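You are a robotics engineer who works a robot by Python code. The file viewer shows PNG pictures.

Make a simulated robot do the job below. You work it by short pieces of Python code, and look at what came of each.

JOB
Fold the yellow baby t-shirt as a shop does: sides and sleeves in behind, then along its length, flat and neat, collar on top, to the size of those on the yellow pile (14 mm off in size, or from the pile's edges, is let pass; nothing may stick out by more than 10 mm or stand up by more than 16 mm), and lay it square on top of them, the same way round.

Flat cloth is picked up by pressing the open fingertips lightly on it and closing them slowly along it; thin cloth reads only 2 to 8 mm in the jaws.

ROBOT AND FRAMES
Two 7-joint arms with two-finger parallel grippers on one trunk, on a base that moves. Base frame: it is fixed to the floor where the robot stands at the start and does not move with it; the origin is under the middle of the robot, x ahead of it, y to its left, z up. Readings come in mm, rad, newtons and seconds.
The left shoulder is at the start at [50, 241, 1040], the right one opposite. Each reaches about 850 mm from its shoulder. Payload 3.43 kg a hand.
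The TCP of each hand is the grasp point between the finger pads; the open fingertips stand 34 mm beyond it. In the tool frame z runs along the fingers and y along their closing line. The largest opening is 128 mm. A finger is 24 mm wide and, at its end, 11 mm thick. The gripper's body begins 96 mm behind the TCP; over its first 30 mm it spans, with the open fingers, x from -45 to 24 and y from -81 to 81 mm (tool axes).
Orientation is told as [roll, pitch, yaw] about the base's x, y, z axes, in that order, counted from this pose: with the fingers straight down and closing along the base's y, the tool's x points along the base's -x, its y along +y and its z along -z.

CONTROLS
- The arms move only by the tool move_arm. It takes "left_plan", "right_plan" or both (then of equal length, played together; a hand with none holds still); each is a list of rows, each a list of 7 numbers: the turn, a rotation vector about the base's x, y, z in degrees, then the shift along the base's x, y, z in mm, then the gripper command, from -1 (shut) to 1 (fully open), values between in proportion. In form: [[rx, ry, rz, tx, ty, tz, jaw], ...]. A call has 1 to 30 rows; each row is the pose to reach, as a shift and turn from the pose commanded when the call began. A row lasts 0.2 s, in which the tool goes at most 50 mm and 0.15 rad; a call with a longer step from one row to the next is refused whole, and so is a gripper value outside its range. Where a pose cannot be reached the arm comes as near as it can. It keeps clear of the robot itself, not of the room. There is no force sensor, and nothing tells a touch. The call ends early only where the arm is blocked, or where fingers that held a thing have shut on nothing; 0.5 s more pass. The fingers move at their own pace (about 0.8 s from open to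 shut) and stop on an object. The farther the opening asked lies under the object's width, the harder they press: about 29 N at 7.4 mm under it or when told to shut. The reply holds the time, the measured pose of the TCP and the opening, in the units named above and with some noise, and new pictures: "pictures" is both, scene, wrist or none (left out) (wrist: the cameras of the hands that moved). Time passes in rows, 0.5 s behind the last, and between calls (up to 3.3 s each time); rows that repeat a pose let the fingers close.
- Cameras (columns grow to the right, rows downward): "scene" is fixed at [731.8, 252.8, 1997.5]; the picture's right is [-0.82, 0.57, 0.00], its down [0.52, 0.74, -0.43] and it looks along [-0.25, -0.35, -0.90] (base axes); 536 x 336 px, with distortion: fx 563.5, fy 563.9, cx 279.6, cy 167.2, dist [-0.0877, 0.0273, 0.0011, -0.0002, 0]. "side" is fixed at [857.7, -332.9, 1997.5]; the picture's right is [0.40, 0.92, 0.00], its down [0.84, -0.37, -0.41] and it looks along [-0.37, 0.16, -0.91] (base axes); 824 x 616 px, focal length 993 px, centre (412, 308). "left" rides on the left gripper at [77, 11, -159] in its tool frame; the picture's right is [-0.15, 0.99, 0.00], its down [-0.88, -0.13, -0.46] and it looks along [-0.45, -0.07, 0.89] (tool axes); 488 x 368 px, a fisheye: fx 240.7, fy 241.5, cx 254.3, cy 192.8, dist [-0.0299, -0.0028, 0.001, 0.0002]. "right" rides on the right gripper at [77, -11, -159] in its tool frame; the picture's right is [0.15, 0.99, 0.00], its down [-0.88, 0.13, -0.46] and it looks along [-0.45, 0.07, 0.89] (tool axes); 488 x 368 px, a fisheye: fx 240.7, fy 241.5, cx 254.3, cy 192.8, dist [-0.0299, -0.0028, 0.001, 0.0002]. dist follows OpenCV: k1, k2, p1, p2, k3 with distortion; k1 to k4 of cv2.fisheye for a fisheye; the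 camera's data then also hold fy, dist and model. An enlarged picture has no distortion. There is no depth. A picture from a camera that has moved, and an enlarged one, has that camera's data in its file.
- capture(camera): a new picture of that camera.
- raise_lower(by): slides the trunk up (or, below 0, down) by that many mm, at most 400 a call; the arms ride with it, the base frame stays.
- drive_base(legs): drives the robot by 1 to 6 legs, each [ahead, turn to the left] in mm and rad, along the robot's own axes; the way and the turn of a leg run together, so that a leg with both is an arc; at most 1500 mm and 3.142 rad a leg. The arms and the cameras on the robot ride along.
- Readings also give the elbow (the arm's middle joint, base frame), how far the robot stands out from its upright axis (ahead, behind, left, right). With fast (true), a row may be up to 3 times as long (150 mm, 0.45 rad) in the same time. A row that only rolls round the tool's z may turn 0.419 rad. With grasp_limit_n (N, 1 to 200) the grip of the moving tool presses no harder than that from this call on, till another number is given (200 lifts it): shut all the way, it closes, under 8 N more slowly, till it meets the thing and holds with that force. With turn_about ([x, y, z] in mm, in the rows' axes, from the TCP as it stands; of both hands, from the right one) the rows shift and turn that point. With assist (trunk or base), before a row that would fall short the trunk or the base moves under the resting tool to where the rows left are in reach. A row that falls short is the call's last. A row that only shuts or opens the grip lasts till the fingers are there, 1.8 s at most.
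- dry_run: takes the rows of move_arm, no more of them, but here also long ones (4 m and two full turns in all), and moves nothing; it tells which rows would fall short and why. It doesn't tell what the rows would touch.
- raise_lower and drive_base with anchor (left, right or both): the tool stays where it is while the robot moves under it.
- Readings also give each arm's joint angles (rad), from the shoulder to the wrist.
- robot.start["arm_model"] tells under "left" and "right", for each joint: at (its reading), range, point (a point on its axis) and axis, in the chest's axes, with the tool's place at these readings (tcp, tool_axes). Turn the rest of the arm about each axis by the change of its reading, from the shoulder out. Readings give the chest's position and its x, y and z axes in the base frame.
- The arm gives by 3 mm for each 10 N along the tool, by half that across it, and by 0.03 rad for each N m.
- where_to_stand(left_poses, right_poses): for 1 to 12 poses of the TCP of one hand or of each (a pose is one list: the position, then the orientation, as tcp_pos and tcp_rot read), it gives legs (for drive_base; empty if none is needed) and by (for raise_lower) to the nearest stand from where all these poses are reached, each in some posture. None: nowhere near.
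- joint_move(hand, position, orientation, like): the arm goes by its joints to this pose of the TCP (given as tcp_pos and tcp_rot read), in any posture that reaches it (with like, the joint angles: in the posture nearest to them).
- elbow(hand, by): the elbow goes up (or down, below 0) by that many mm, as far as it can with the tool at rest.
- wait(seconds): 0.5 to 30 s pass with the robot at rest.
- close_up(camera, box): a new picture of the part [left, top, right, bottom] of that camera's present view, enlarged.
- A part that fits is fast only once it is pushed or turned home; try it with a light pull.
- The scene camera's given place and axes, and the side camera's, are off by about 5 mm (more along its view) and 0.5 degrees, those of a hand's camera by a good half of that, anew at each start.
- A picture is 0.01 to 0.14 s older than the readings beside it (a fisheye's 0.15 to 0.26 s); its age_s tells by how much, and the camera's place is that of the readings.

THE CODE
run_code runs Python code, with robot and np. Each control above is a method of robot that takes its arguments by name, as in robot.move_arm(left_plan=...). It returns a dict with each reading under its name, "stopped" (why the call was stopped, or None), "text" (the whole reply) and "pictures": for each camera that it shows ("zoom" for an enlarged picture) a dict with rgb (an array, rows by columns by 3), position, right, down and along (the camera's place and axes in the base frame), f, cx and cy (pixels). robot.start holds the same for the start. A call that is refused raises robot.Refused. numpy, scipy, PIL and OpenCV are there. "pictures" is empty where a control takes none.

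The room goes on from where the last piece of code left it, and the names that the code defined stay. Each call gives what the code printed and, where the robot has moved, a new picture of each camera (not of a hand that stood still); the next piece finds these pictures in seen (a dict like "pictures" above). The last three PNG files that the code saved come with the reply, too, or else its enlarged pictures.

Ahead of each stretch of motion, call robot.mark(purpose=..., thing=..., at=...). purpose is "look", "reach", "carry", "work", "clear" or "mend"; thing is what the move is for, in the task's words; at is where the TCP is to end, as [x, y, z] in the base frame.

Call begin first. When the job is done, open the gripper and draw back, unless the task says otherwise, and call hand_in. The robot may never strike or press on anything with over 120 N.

Request:
begin()

```text
The code runs in /workdir/runs/start0.
time: 0.0
left_tcp_pos: [303.5, 33.7, 1158.4]
left_tcp_rot: [0.0, -0.003, 0.002]
left_width: 128.0
left_joint angles: [2.704, 0.246, -1.82, 1.456, -0.501, 1.782, -1.958]
left_elbow: [184.0, 298.0, 1314.0]
right_tcp_pos: [291.9, -231.2, 1059.3]
right_tcp_rot: [0.002, -0.002, 0.0]
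right_width: 128.0
right_joint angles: [-0.14, 2.33, 0.81, 2.047, -0.639, 1.634, -2.25]
right_elbow: [95.0, -456.0, 1260.0]
trunk travel left (down, up): [-211.0, 190.0]
robot x, y, heading: [-3.5, -0.1, -0.001]
stands out: [350.0, 280.0, 360.0, 530.0]
chest position: [0.0, 0.0, 1039.9]
chest axes: [[1.0, 0.0, 0.0], [0.0, 1.0, 0.0], [0.0, 0.0, 1.0]]
at 0 s; pictures: scene, right, left, side
```

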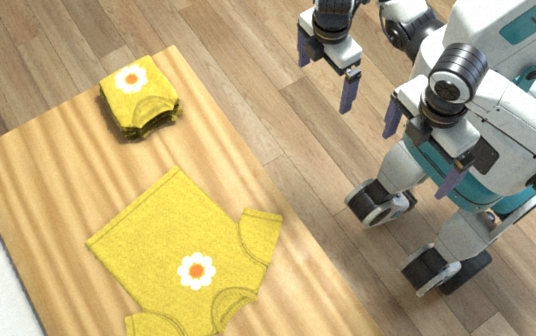

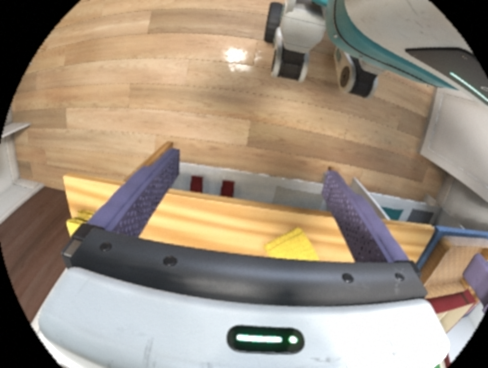

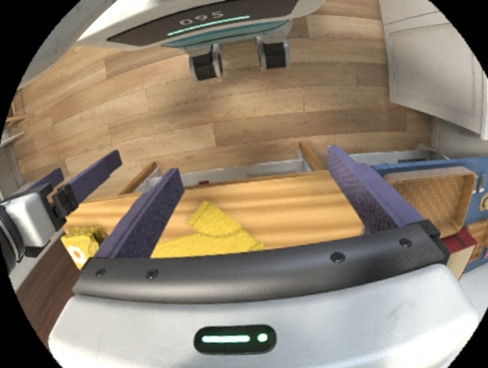

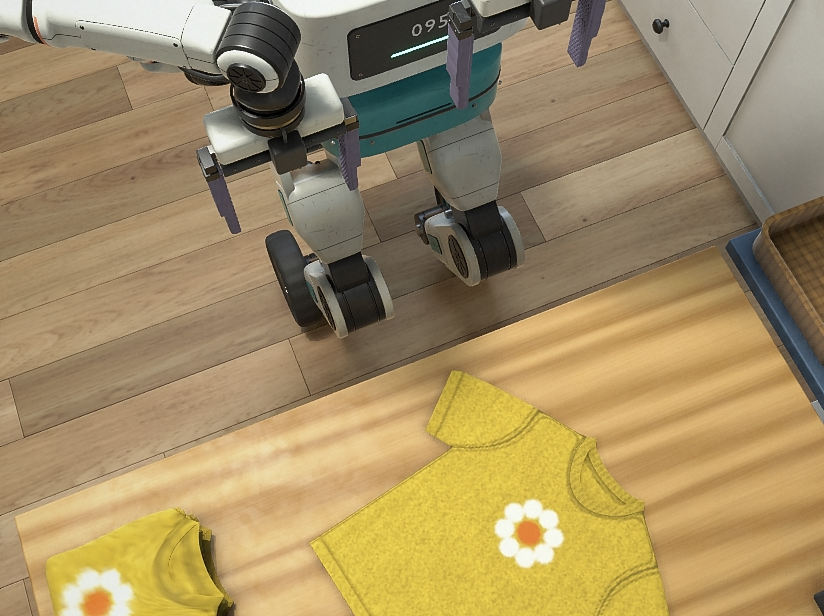

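```python
import json
print(robot.start.keys())
for k,v in robot.start.items():
    if k not in ('pictures','text'): print(k, v)
for c,p in robot.start['pictures'].items():
    print(c, {k:(v if k!='rgb' else v.shape) for k,v in p.items()})
from PIL import Image
z=robot.close_up(camera='scene', box=[80,40,200,150])
print({k:(v if k!='rgb' else v.shape) for k,v in z['pictures']['zoom'].items()})
z=robot.close_up(camera='scene', box=[70,150,310,336])
z=robot.close_up(camera='side', box=[20,480,260,616])
```

```text
dict_keys(['stopped', 'text', 'time', 'left_tcp_pos', 'left_tcp_rot', 'left_width', 'left_joint angles', 'left_elbow', 'right_tcp_pos', 'right_tcp_rot', 'right_width', 'right_joint angles', 'right_elbow', 'trunk travel left (down, up)', 'robot x, y, heading', 'stands out', 'chest position', 'chest axes', 'pictures', 'arm_model'])
stopped None
time 0.0
left_tcp_pos [303.5, 33.7, 1158.4]
left_tcp_rot [0.0, -0.003, 0.002]
left_width 128.0
left_joint angles [2.704, 0.246, -1.82, 1.456, -0.501, 1.782, -1.958]
left_elbow [184.0, 298.0, 1314.0]
right_tcp_pos [291.9, -231.2, 1059.3]
right_tcp_rot [0.002, -0.002, 0.0]
right_width 128.0
right_joint angles [-0.14, 2.33, 0.81, 2.047, -0.639, 1.634, -2.25]
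right_elbow [95.0, -456.0, 1260.0]
trunk travel left (down, up) [-211.0, 190.0]
robot x, y, heading [-3.5, -0.1, -0.001]
stands out [350.0, 280.0, 360.0, 530.0]
chest position [0.0, 0.0, 1039.9]
chest axes [[1.0, 0.0, 0.0], [0.0, 1.0, 0.0], [0.0, 0.0, 1.0]]
arm_model {'left': {'at': [2.70299, 0.24662, -1.8209, 1.45508, -0.50091, 1.78128, -1.95843], 'range': [[-1.15192, 2.96706], [-0.40143, 2.56563], [-2.56563, 2.56563], [0.03491, 2.51327], [-2.86234, 2.86234], [-2.00713, 2.00713], [-3.00197, 3.00197]], 'point': [[50.0, 176.8, 0.0], [50.0, 241.2, 0.0], [88.3, 263.9, 81.6], [184.2, 298.0, 274.3], [227.1, 218.2, 311.7], [302.6, 33.5, 354.4], [302.8, 33.6, 299.4]], 'axis': [[0.0, -1.0, 0.0], [-0.9054, 0.0, 0.4247], [-0.4118, -0.2442, -0.878], [0.8515, 0.24, -0.4662], [-0.3699, 0.9051, -0.2096], [0.9253, 0.3791, 0.0039], [-0.0039, -0.0008, 1.0]], 'slides': [False, False, False, False, False, False, False], 'tcp': [303.5, 33.7, 118.4], 'tool_axes': [[-1.0, -0.0013, -0.0039], [-0.0013, 1.0, 0.0008], [0.0039, 0.0008, -1.0]]}, 'right': {'at': [-0.13875, 2.33036, 0.81036, 2.04727, -0.63966, 1.63398, -2.25025], 'range': [[-1.15192, 2.96706], [-0.40143, 2.56563], [-2.56563, 2.56563], [0.03491, 2.51327], [-2.86234, 2.86234], [-2.00713, 2.00713], [-3.00197, 3.00197]], 'point': [[50.0, -176.7, 0.0], [50.0, -241.1, 0.0], [58.9, -308.6, 63.4], [94.6, -456.0, 219.9], [163.5, -389.8, 242.2], [291.5, -231.5, 255.4], [291.6, -231.4, 200.4]], 'axis': [[0.0, -1.0, 0.0], [-0.9904, 0.0, 0.1383], [0.0953, -0.7251, 0.682], [-0.6484, 0.4746, 0.5952], [0.6275, 0.7759, 0.0648], [-0.7775, 0.6288, -0.0005], [0.0015, 0.001, -1.0]], 'slides': [False, False, False, False, False, False, False], 'tcp': [291.9, -231.3, 19.4], 'tool_axes': [[-1.0, 0.0006, -0.0015], [0.0006, 1.0, 0.001], [0.0015, 0.001, -1.0]]}}
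scene {'position': array([ 731.8,  252.8, 1997.5]), 'right': array([-0.8203,  0.572 ,  0.    ]), 'down': array([ 0.5159,  0.7399, -0.4318]), 'along': array([-0.247 , -0.3542, -0.902 ]), 'f': 563.5, 'cx': 279.6, 'cy': 167.2, 'fy': 563.9, 'dist': array([-0.0877,  0.0273,  0.0011, -0.0002,  0.    ]), 'model': 'radial', 'age_s': 0.119, 'rgb': (336, 536, 3)}
right {'position': array([ 214.5, -243.1, 1217.8]), 'right': array([-1.464e-01,  9.892e-01,  1.000e-04]), 'down': array([0.8796, 0.1302, 0.4576]), 'along': array([ 0.4526,  0.0671, -0.8892]), 'f': 240.7, 'cx': 254.3, 'cy': 192.8, 'fy': 241.5, 'dist': array([-0.0299, -0.0028,  0.001 ,  0.0002]), 'model': 'fisheye', 'age_s': 0.245, 'rgb': (368, 488, 3)}
left {'position': array([ 225.3,   44.9, 1317. ]), 'right': array([1.445e-01, 9.895e-01, 7.000e-04]), 'down': array([ 0.8788, -0.1287,  0.4596]), 'along': array([ 0.4548, -0.0657, -0.8881]), 'f': 240.7, 'cx': 254.3, 'cy': 192.8, 'fy': 241.5, 'dist': array([-0.0299, -0.0028,  0.001 ,  0.0002]), 'model': 'fisheye', 'age_s': 0.229, 'rgb': (368, 488, 3)}
side {'position': array([ 857.7, -332.9, 1997.5]), 'right': array([0.3999, 0.9166, 0.    ]), 'down': array([ 0.8375, -0.3654, -0.4064]), 'along': array([-0.3724,  0.1625, -0.9137]), 'f': 993.0, 'cx': 412.0, 'cy': 308.0, 'age_s': 0.107, 'rgb': (616, 824, 3)}
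{'position': array([ 731.8,  252.8, 1997.5]), 'right': array([-0.8203,  0.572 ,  0.    ]), 'down': array([ 0.5159,  0.7399, -0.4318]), 'along': array([-0.247 , -0.3542, -0.902 ]), 'f': 1668.9, 'cx': 686.2, 'cy': 382.7, 'age_s': 0.119, 'rgb': (332, 536, 3)}
at 0 s; pictures: 002_zoom.png, 003_zoom.png, 004_zoom.png
```

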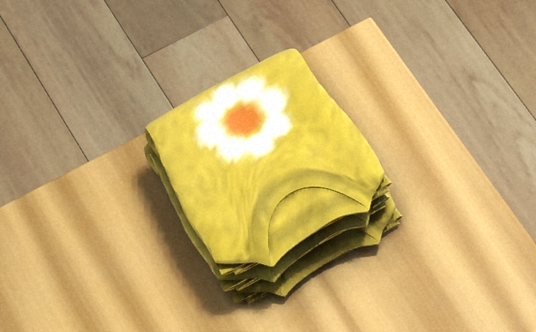

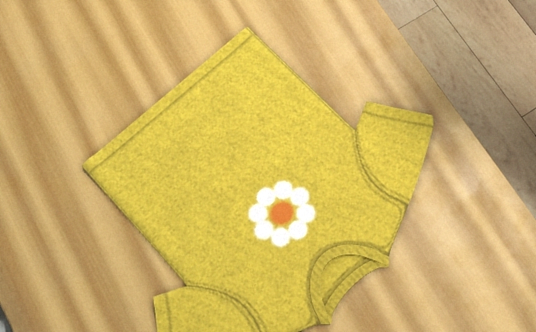

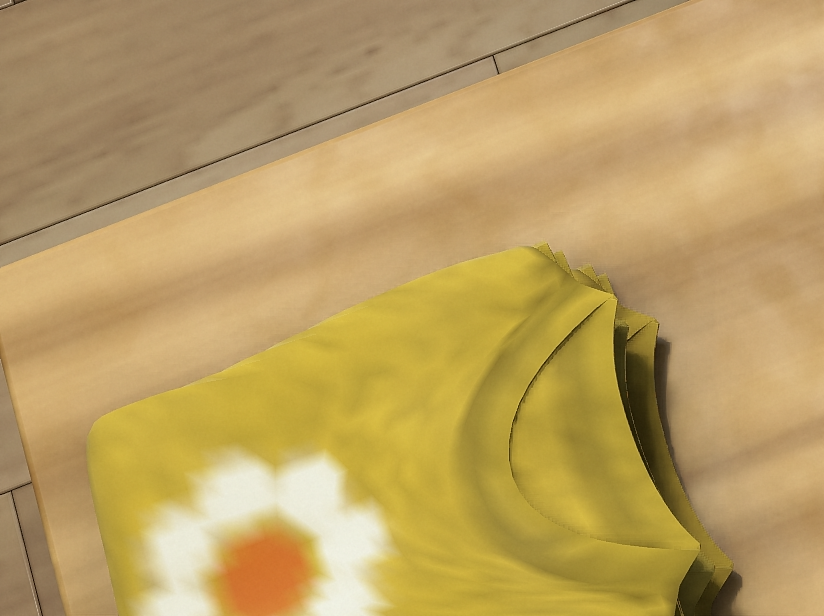

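```python
import cv2
def ray(p,u,v):
    fx=p['f']; fy=p.get('fy',fx)
    m=p.get('model')
    K=np.array([[fx,0,p['cx']],[0,fy,p['cy']],[0,0,1.]])
    pt=np.array([[[u,v]]],float)
    if m=='fisheye':
        x,y=cv2.fisheye.undistortPoints(pt,K,np.array(p['dist'],float).reshape(4,1))[0,0]
    elif m=='radial':
        x,y=cv2.undistortPoints(pt,K,np.array(p['dist'],float))[0,0]
    else:
        x,y=(u-p['cx'])/fx,(v-p['cy'])/fy
    d=np.array(p['along'])+x*np.array(p['right'])+y*np.array(p['down'])
    return np.array(p['position'],float), d/np.linalg.norm(d)
def proj(p,P):
    P=np.atleast_2d(np.array(P,float))-np.array(p['position'])
    c=np.stack([P@np.array(p['right']),P@np.array(p['down']),P@np.array(p['along'])],1)
    fx=p['f']; fy=p.get('fy',fx); m=p.get('model')
    x=c[:,0]/c[:,2]; y=c[:,1]/c[:,2]
    if m=='fisheye':
        r=np.hypot(c[:,0],c[:,1]); th=np.arctan2(r,c[:,2]); k=p['dist']
        td=th*(1+k[0]*th**2+k[1]*th**4+k[2]*th**6+k[3]*th**8)
        x=c[:,0]/np.maximum(r,1e-9)*td; y=c[:,1]/np.maximum(r,1e-9)*td
    elif m=='radial':
        k1,k2,p1,p2,k3=p['dist']; r2=x*x+y*y; s=1+k1*r2+k2*r2*r2+k3*r2**3
        x,y=x*s+2*p1*x*y+p2*(r2+2*x*x), y*s+p1*(r2+2*y*y)+2*p2*x*y
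    return np.stack([fx*x+p['cx'],fy*y+p['cy']],1)
def onz(p,u,v,z):
    o,d=ray(p,u,v); return o+d*(z-o[2])/d[2]
def tri(*obs):
    A=np.zeros((3,3));b=np.zeros(3);rs=[]
    for p,u,v in obs:
        o,d=ray(p,u,v);M=np.eye(3)-np.outer(d,d);A+=M;b+=M@o;rs.append((o,M))
    X=np.linalg.solve(A,b)
    return X,[round(float(np.linalg.norm(M@(X-o))),1) for o,M in rs]
np.set_printoptions(precision=1,suppress=True,linewidth=150)
S=robot.start['pictures']['scene'];D=robot.start['pictures']['side']
for n,a,b in [('flower',(197,270.5),(529,533)),('hemR',(176.5,166),(311,542)),('cuff1',(245,209),(427,431)),('cuff2',(283,215),(454,370)),('tablecorner',(174,45),(16,516)),('pileflower',(131.5,79),(96,602))]:
    print(n,tri((S,*a),(D,*b)))
def ortho(p,z,x0,x1,y0,y1,s=2.0,grid=50):
    # view from the robot: up = +x, left = +y
    xs=np.arange(x1,x0,-1/s); ys=np.arange(y1,y0,-1/s)
    X,Y=np.meshgrid(xs,ys,indexing='ij')
    uv=proj(p,np.stack([X.ravel(),Y.ravel(),np.full(X.size,z)],1)).astype(np.float32)
    im=cv2.remap(np.ascontiguousarray(p['rgb']),uv[:,0].reshape(X.shape),uv[:,1].reshape(X.shape),cv2.INTER_CUBIC)
    if grid:
        ov=im.copy()
        for x in range(int(np.ceil(x0/grid)*grid),int(x1),grid):
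            r=int((x1-x)*s); cv2.line(ov,(0,r),(im.shape[1],r),(0,0,255),1); cv2.putText(im,str(x),(2,r-2),0,0.4,(0,0,160),1); cv2.putText(ov,str(x),(2,r-2),0,0.4,(0,0,160),1)
        for y in range(int(np.ceil(y0/grid)*grid),int(y1),grid):
            c=int((y1-y)*s); cv2.line(ov,(c,0),(c,im.shape[0]),(0,0,255),1); cv2.putText(im,str(y),(c+2,12),0,0.4,(0,0,160),1); cv2.putText(ov,str(y),(c+2,12),0,0.4,(0,0,160),1)
        im=cv2.addWeighted(im,0.7,ov,0.3,0)
    return im
def save(im,n): Image.fromarray(im).save(n)
```

```text
flower (array([ 695.9, -112. ,  811.7]), [2.0, 2.0])
hemR (array([ 604. , -352.8,  812.9]), [0.5, 0.5])
cuff1 (array([ 532.4, -171.8,  810.3]), [1.9, 1.9])
cuff2 (array([ 472.9, -108.8,  816. ]), [3.2, 3.2])
tablecorner (array([ 431. , -666.8,  806. ]), [1.4, 1.4])
pileflower (array([ 581.3, -593.2,  864.1]), [0.5, 0.5])
at 0 s; pictures: none, as the robot has not moved
```

```python
Z0=810
save(ortho(S,Z0,400,1100,-750,450,s=1.0),'o_scene.png')
save(ortho(D,Z0,400,1100,-750,450,s=1.0),'o_side.png')
z=robot.close_up(camera='scene', box=[0,100,400,336])
save(z['pictures']['zoom']['rgb'],'z1.png')
```

```text
at 0 s; pictures: o_scene.png, o_side.png, z1.png
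```

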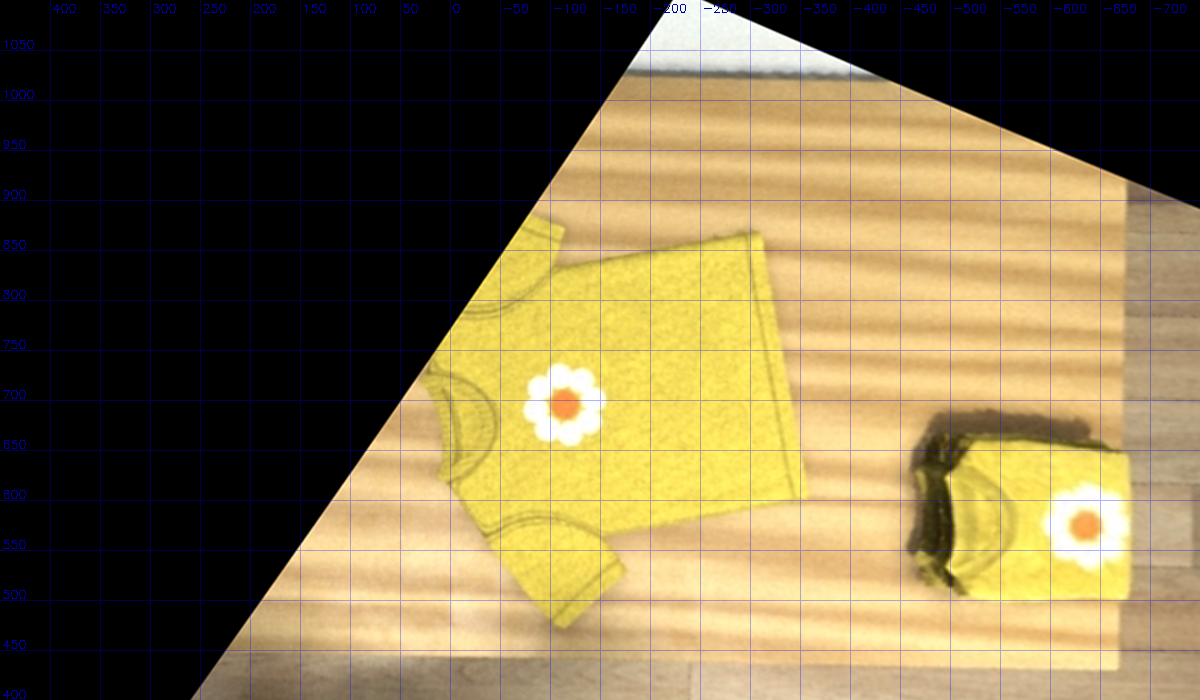

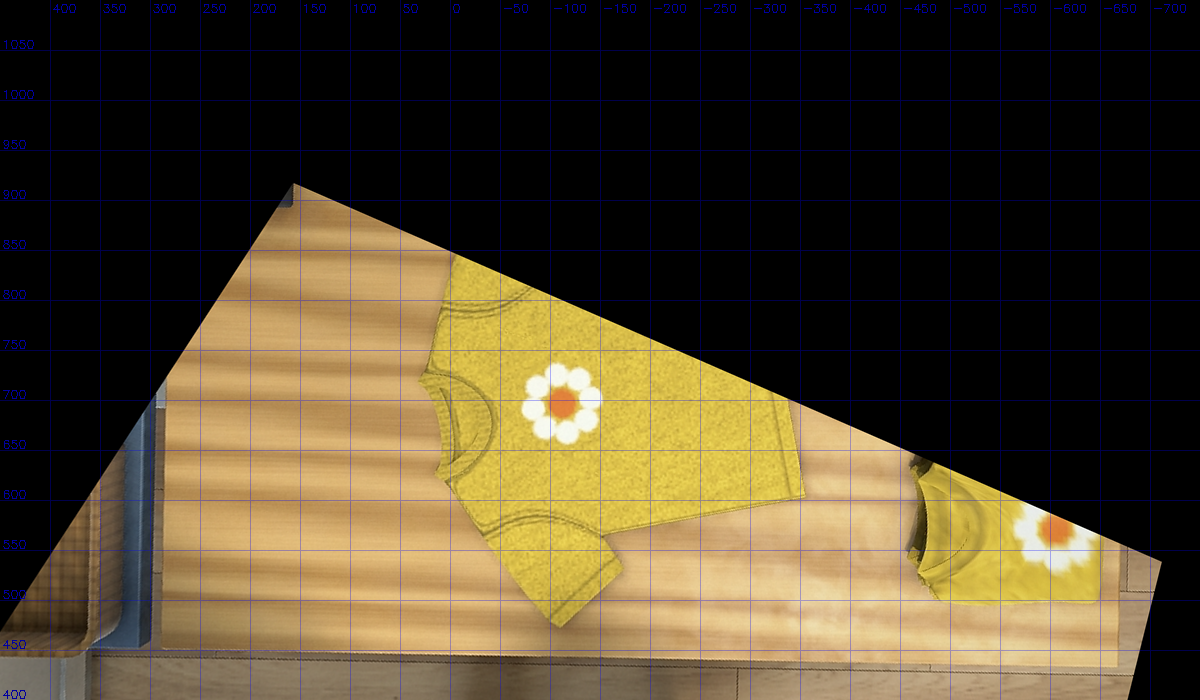

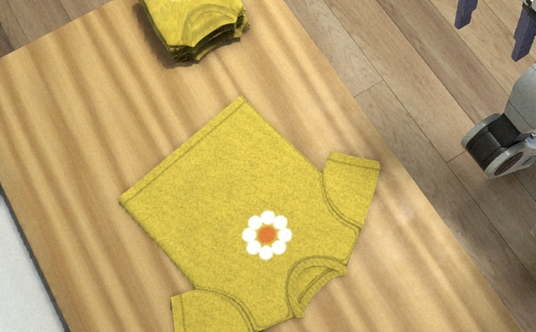

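```python
zs=robot.close_up(camera='scene', box=[85,45,195,150])['pictures']['zoom']
zd=robot.close_up(camera='side', box=[30,490,250,616])['pictures']['zoom']
big=lambda im,k: cv2.resize(im,None,fx=k,fy=k,interpolation=cv2.INTER_CUBIC)
save(big(zs['rgb'],2),'a.png')
a=ortho(zs,862,470,700,-690,-420,s=3,grid=20);b=ortho(zd,862,470,700,-690,-420,s=3,grid=20)
save(a,'b.png');save(b,'c.png')
```

```text
at 0 s; pictures: a.png, b.png, c.png
```

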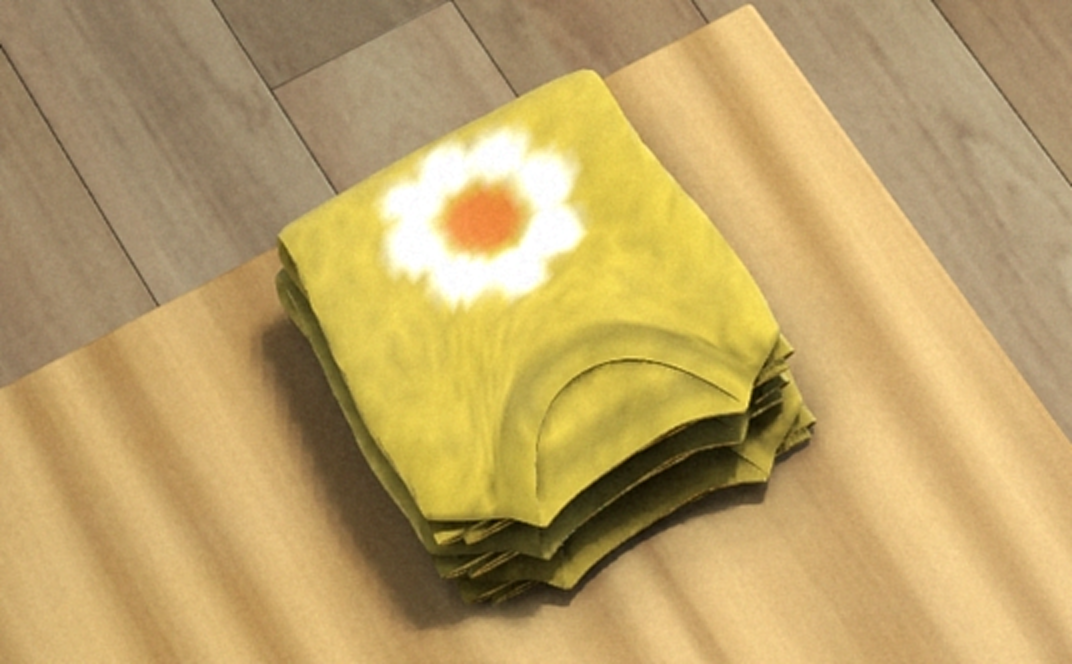

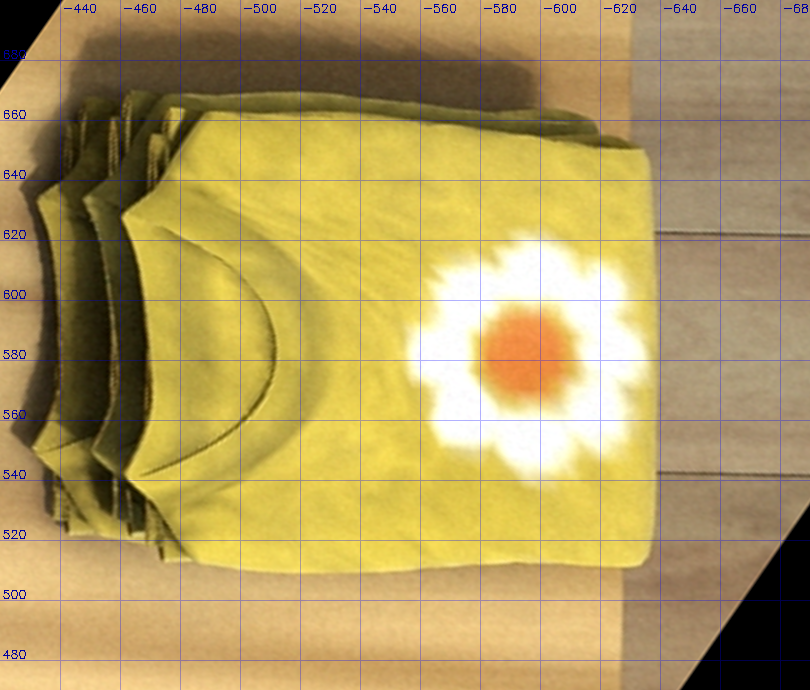

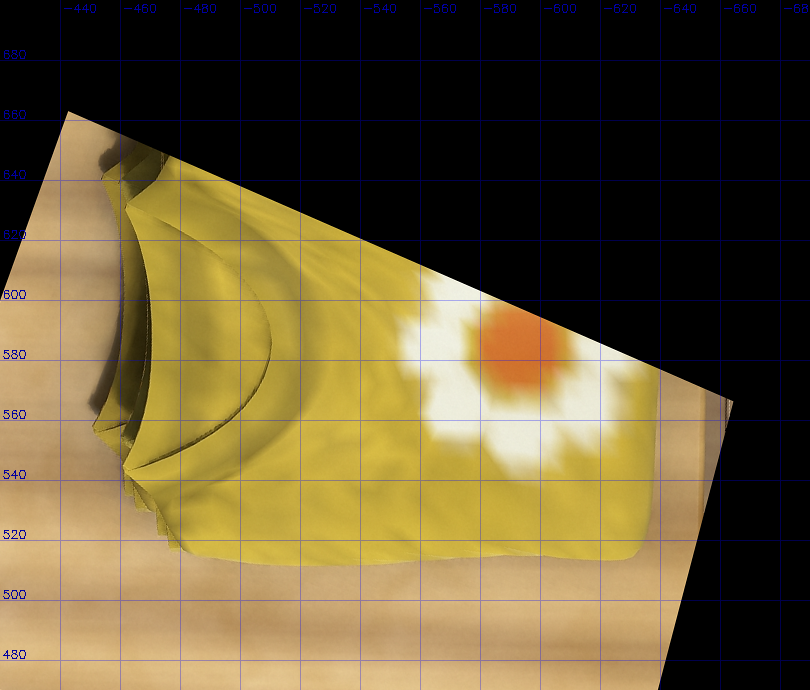

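```python
import time
z1=robot.close_up(camera='side', box=[540,425,680,530])['pictures']['zoom']
z2=robot.close_up(camera='side', box=[290,510,430,615])['pictures']['zoom']
z3=robot.close_up(camera='side', box=[180,90,400,255])['pictures']['zoom']
```

```text
at 0 s; pictures: 008_zoom.png, 009_zoom.png, 010_zoom.png
```

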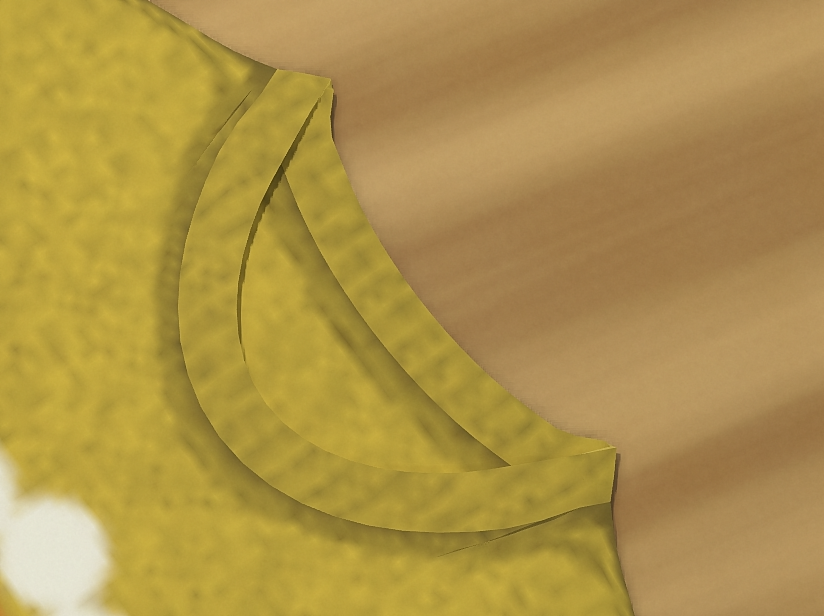

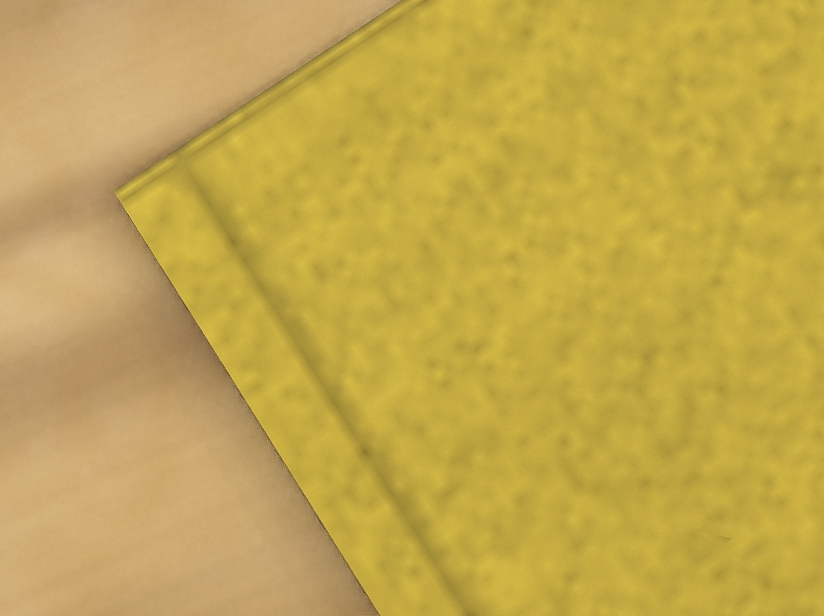

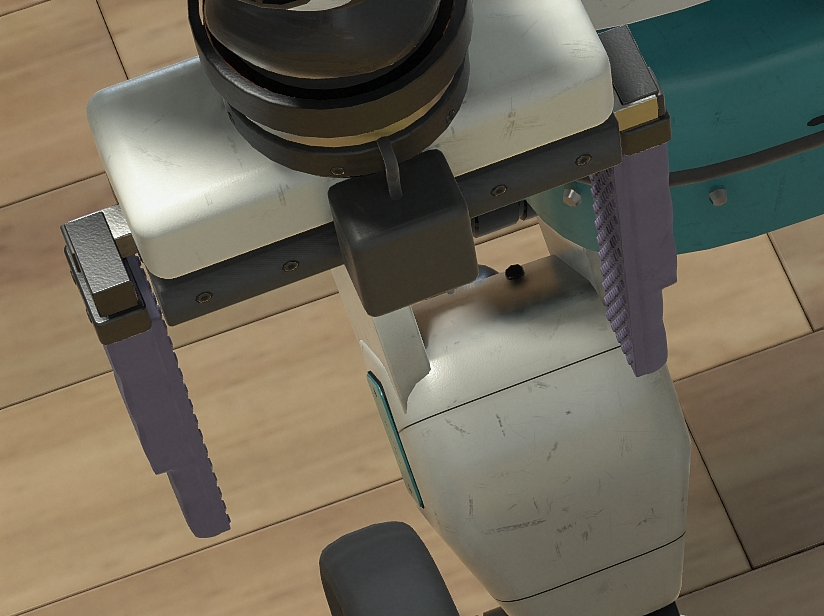

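```python
L0=robot.start['pictures']['left'];R0=robot.start['pictures']['right']
zl=robot.close_up(camera='left', box=[100,0,320,90])['pictures']['zoom']
zs2=robot.close_up(camera='scene', box=[340,60,536,300])['pictures']['zoom']
zd2=robot.close_up(camera='side', box=[260,0,560,345])['pictures']['zoom']
```

```text
at 0 s; pictures: 011_zoom.png, 012_zoom.png, 013_zoom.png
```

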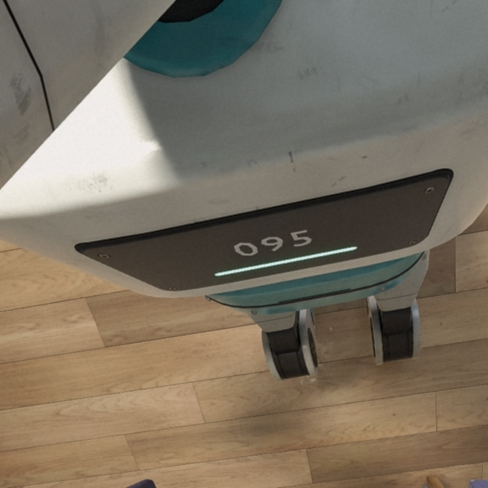

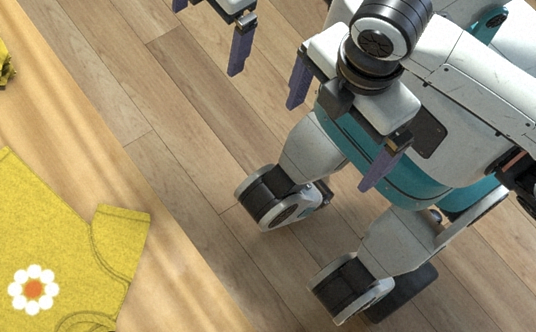

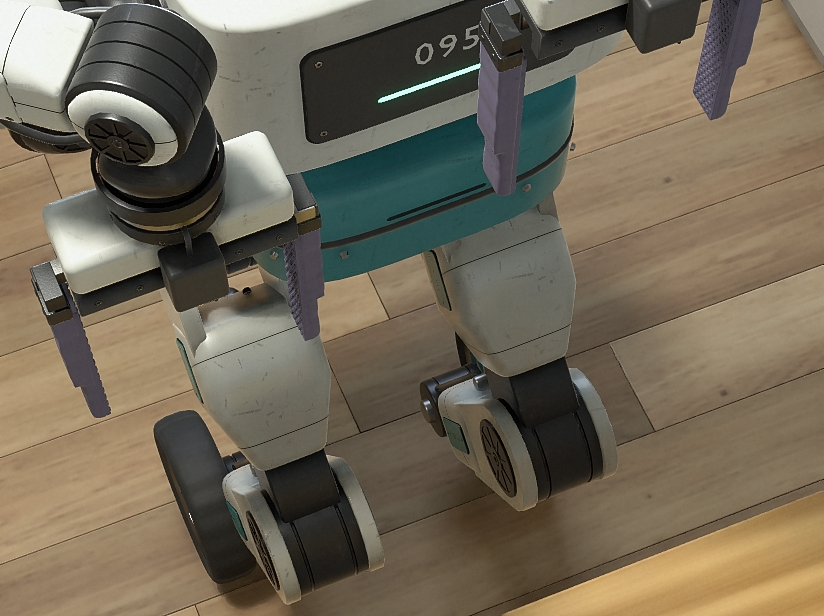

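```python
print('screw top R',tri((zd2,319,64),(zl,102,256)))
print('screw low R',tri((zd2,324,133),(zl,151,287)))
print('bar end R',tri((zd2,380,100),(zl,216,274)))
print('knee R low edge',tri((zd2,340,578),(zl,293,377),(zs2,243,213)))
print('knee L low edge',tri((zd2,568,488),(zl,398,359),(zs2,317,295)))
zl2=robot.close_up(camera='left', box=[40,120,460,290])['pictures']['zoom']
zr2=robot.close_up(camera='right', box=[40,120,460,290])['pictures']['zoom']
# shirt outline
zA=robot.close_up(camera='side', box=[290,350,690,616])['pictures']['zoom']
save(big(zl2['rgb'],2),'a.png');save(big(zr2['rgb'],2),'b.png')
save(ortho(zA,810,450,850,-380,60,s=2.5,grid=20),'c.png')
```

```text
screw top R (array([ 145.2,  -90.3, 1081.9]), [0.7, 0.7])
screw low R (array([ 149.9,  -95.2, 1023.3]), [4.9, 4.9])
bar end R (array([ 146. ,  -48.9, 1025. ]), [0.3, 0.3])
knee R low edge (array([ 198.8, -128.5,  381.7]), [2.6, 6.4, 5.6])
knee L low edge (array([197.3, 123.3, 395.2]), [6.4, 9.6, 8.0])
at 0 s; pictures: a.png, b.png, c.png
```

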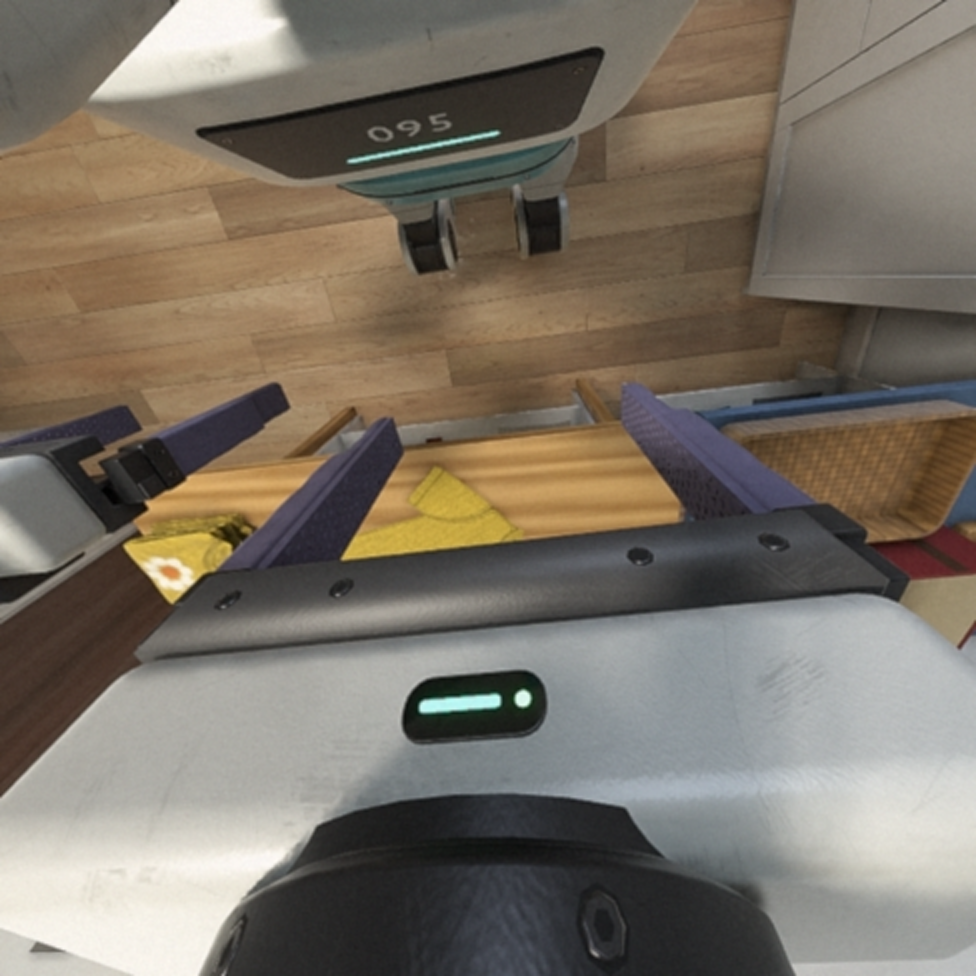

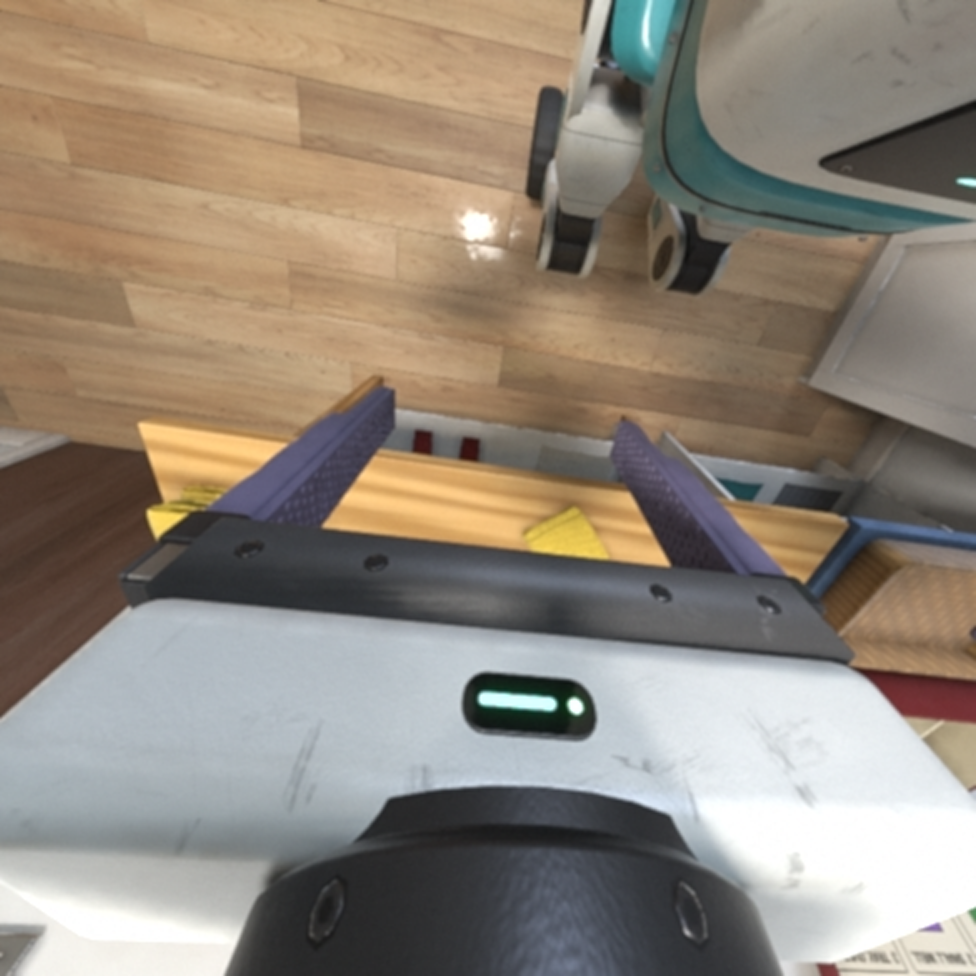

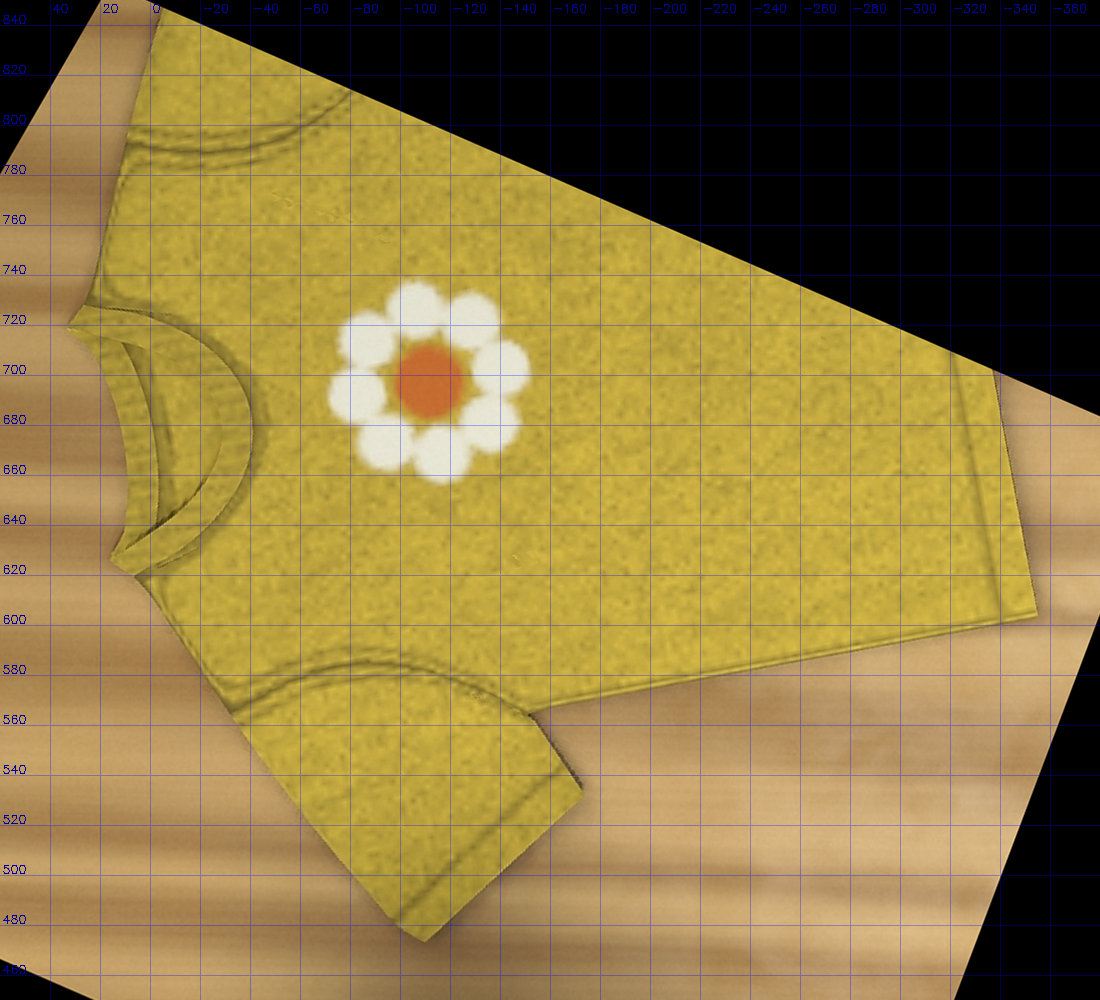

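```python
for n,p,u,v in [('legR',zr2,189,189),('legL',zr2,311,209),('base',zr2,250,209),('legR',zl2,176,204),('legL',zl2,291,190),('base',zl2,240,205)]:
    print(n,onz(p,u,v,0))
from scipy.spatial.transform import Rotation as Ro
AM=robot.start['arm_model']
R_DOWN=np.array([[-1,0,0],[0,1,0],[0,0,-1.]]).T
def Rrpy(rpy): return Ro.from_euler('xyz',rpy).as_matrix()@R_DOWN
def rpyR(R): return Ro.from_matrix(R@R_DOWN.T).as_euler('xyz')
def fk(h,q):
    m=AM[h]; R=np.eye(3); t=np.zeros(3); pts=[];axs=[]
    for i in range(7):
        p=np.array(m['point'][i]);a=np.array(m['axis'][i]);a=a/np.linalg.norm(a)
        pts.append(R@p+t);axs.append(R@a)
        Ri=Ro.from_rotvec(a*(q[i]-m['at'][i])).as_matrix()
        t=R@(p-Ri@p)+t; R=R@Ri
    return R@np.array(m['tcp'])+t, R@np.array(m['tool_axes']).T, np.array(pts), np.array(axs)
for h in ('left','right'):
    P,R,pts,_=fk(h,AM[h]['at']); print(h,P,np.linalg.norm(pts[3]-pts[1]),np.linalg.norm(pts[5]-pts[3]),np.linalg.norm(P-pts[5]))
    q=np.array(AM[h]['at']);q[3]=0.035;P,R,pts,_=fk(h,q);print('max',np.linalg.norm(pts[5]-pts[1]))
# shirt frame
pts=dict(hemN=(603.5,-355),armpitN=(564.5,-152),cuffinN=(534,-173),cuffoutN=(473.5,-110),shN=(563,-33),neckN=(619.5,6),tipN=(626,16),tipF=(719,33),neckF=(728,26),shF=(797,9),flower=(697.3,-111.5),hemF=(869,-310))
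ang=np.radians(100.3);a=np.array([np.cos(ang),np.sin(ang)]);b=np.array([a[1],-a[0]])
O=(np.array(pts['hemN'])+np.array(pts['hemF']))/2
for k,p in pts.items(): print(k,np.array([(p-O)@a,(p-O)@b]))
```

```text
legR [ 602.5 -647.7    0. ]
legL [622.1 242.4   0. ]
base [ 688.2 -204.3    0. ]
legR [ 605.2 -633.8    0. ]
legL [624.1 270.7   0. ]
base [ 686.6 -135.1    0. ]
left [303.5  33.7 118.4] 310.6064551808285 300.6573132321913 236.00180084058678
max 610.5550061621327
right [ 291.9 -231.3   19.4] 310.68823601803786 300.7159955838731 236.00042372843316
max 610.7031928174886
hemN [   1.6 -134.6]
armpitN [ 208.3 -136.7]
cuffinN [ 193.1 -170.5]
cuffoutN [ 265.9 -218.7]
shN [ 325.7 -116.9]
neckN [353.9 -54.3]
tipN [362.6 -46.2]
tipF [362.7  48.4]
neckF [354.2  56. ]
shF [325.1 120.8]
flower [224.4   1.2]
hemF [ -1.6 134.6]
at 0 s; pictures: none, as the robot has not moved
```

```python
zr3=robot.close_up(camera='right', box=[0,90,130,300])['pictures']['zoom']
zl3=robot.close_up(camera='left', box=[0,100,130,330])['pictures']['zoom']
zs3=robot.close_up(camera='scene', box=[0,0,330,200])['pictures']['zoom']
save(big(zr3['rgb'],2),'a.png');save(big(zl3['rgb'],2),'b.png');save(big(zs3['rgb'],2),'c.png')
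for u,v in [(0,0),(100,0),(200,0),(290,0),(0,130)]: print(onz(S,u,v,0),onz(S,u,v,1200))
```

```text
[  768.4 -2009.5     0. ] [ 746.4 -650.4 1200. ]
[  377.6 -1721.8     0. ] [ 590.4 -535.6 1200. ]
[   -3.8 -1447.      0. ] [ 438.1 -425.8 1200. ]
[ -344.9 -1207.1     0. ] [ 301.9 -330.1 1200. ]
[ 1038.  -1335.9     0. ] [ 854.1 -381.5 1200. ]
at 0 s; pictures: a.png, b.png, c.png
```

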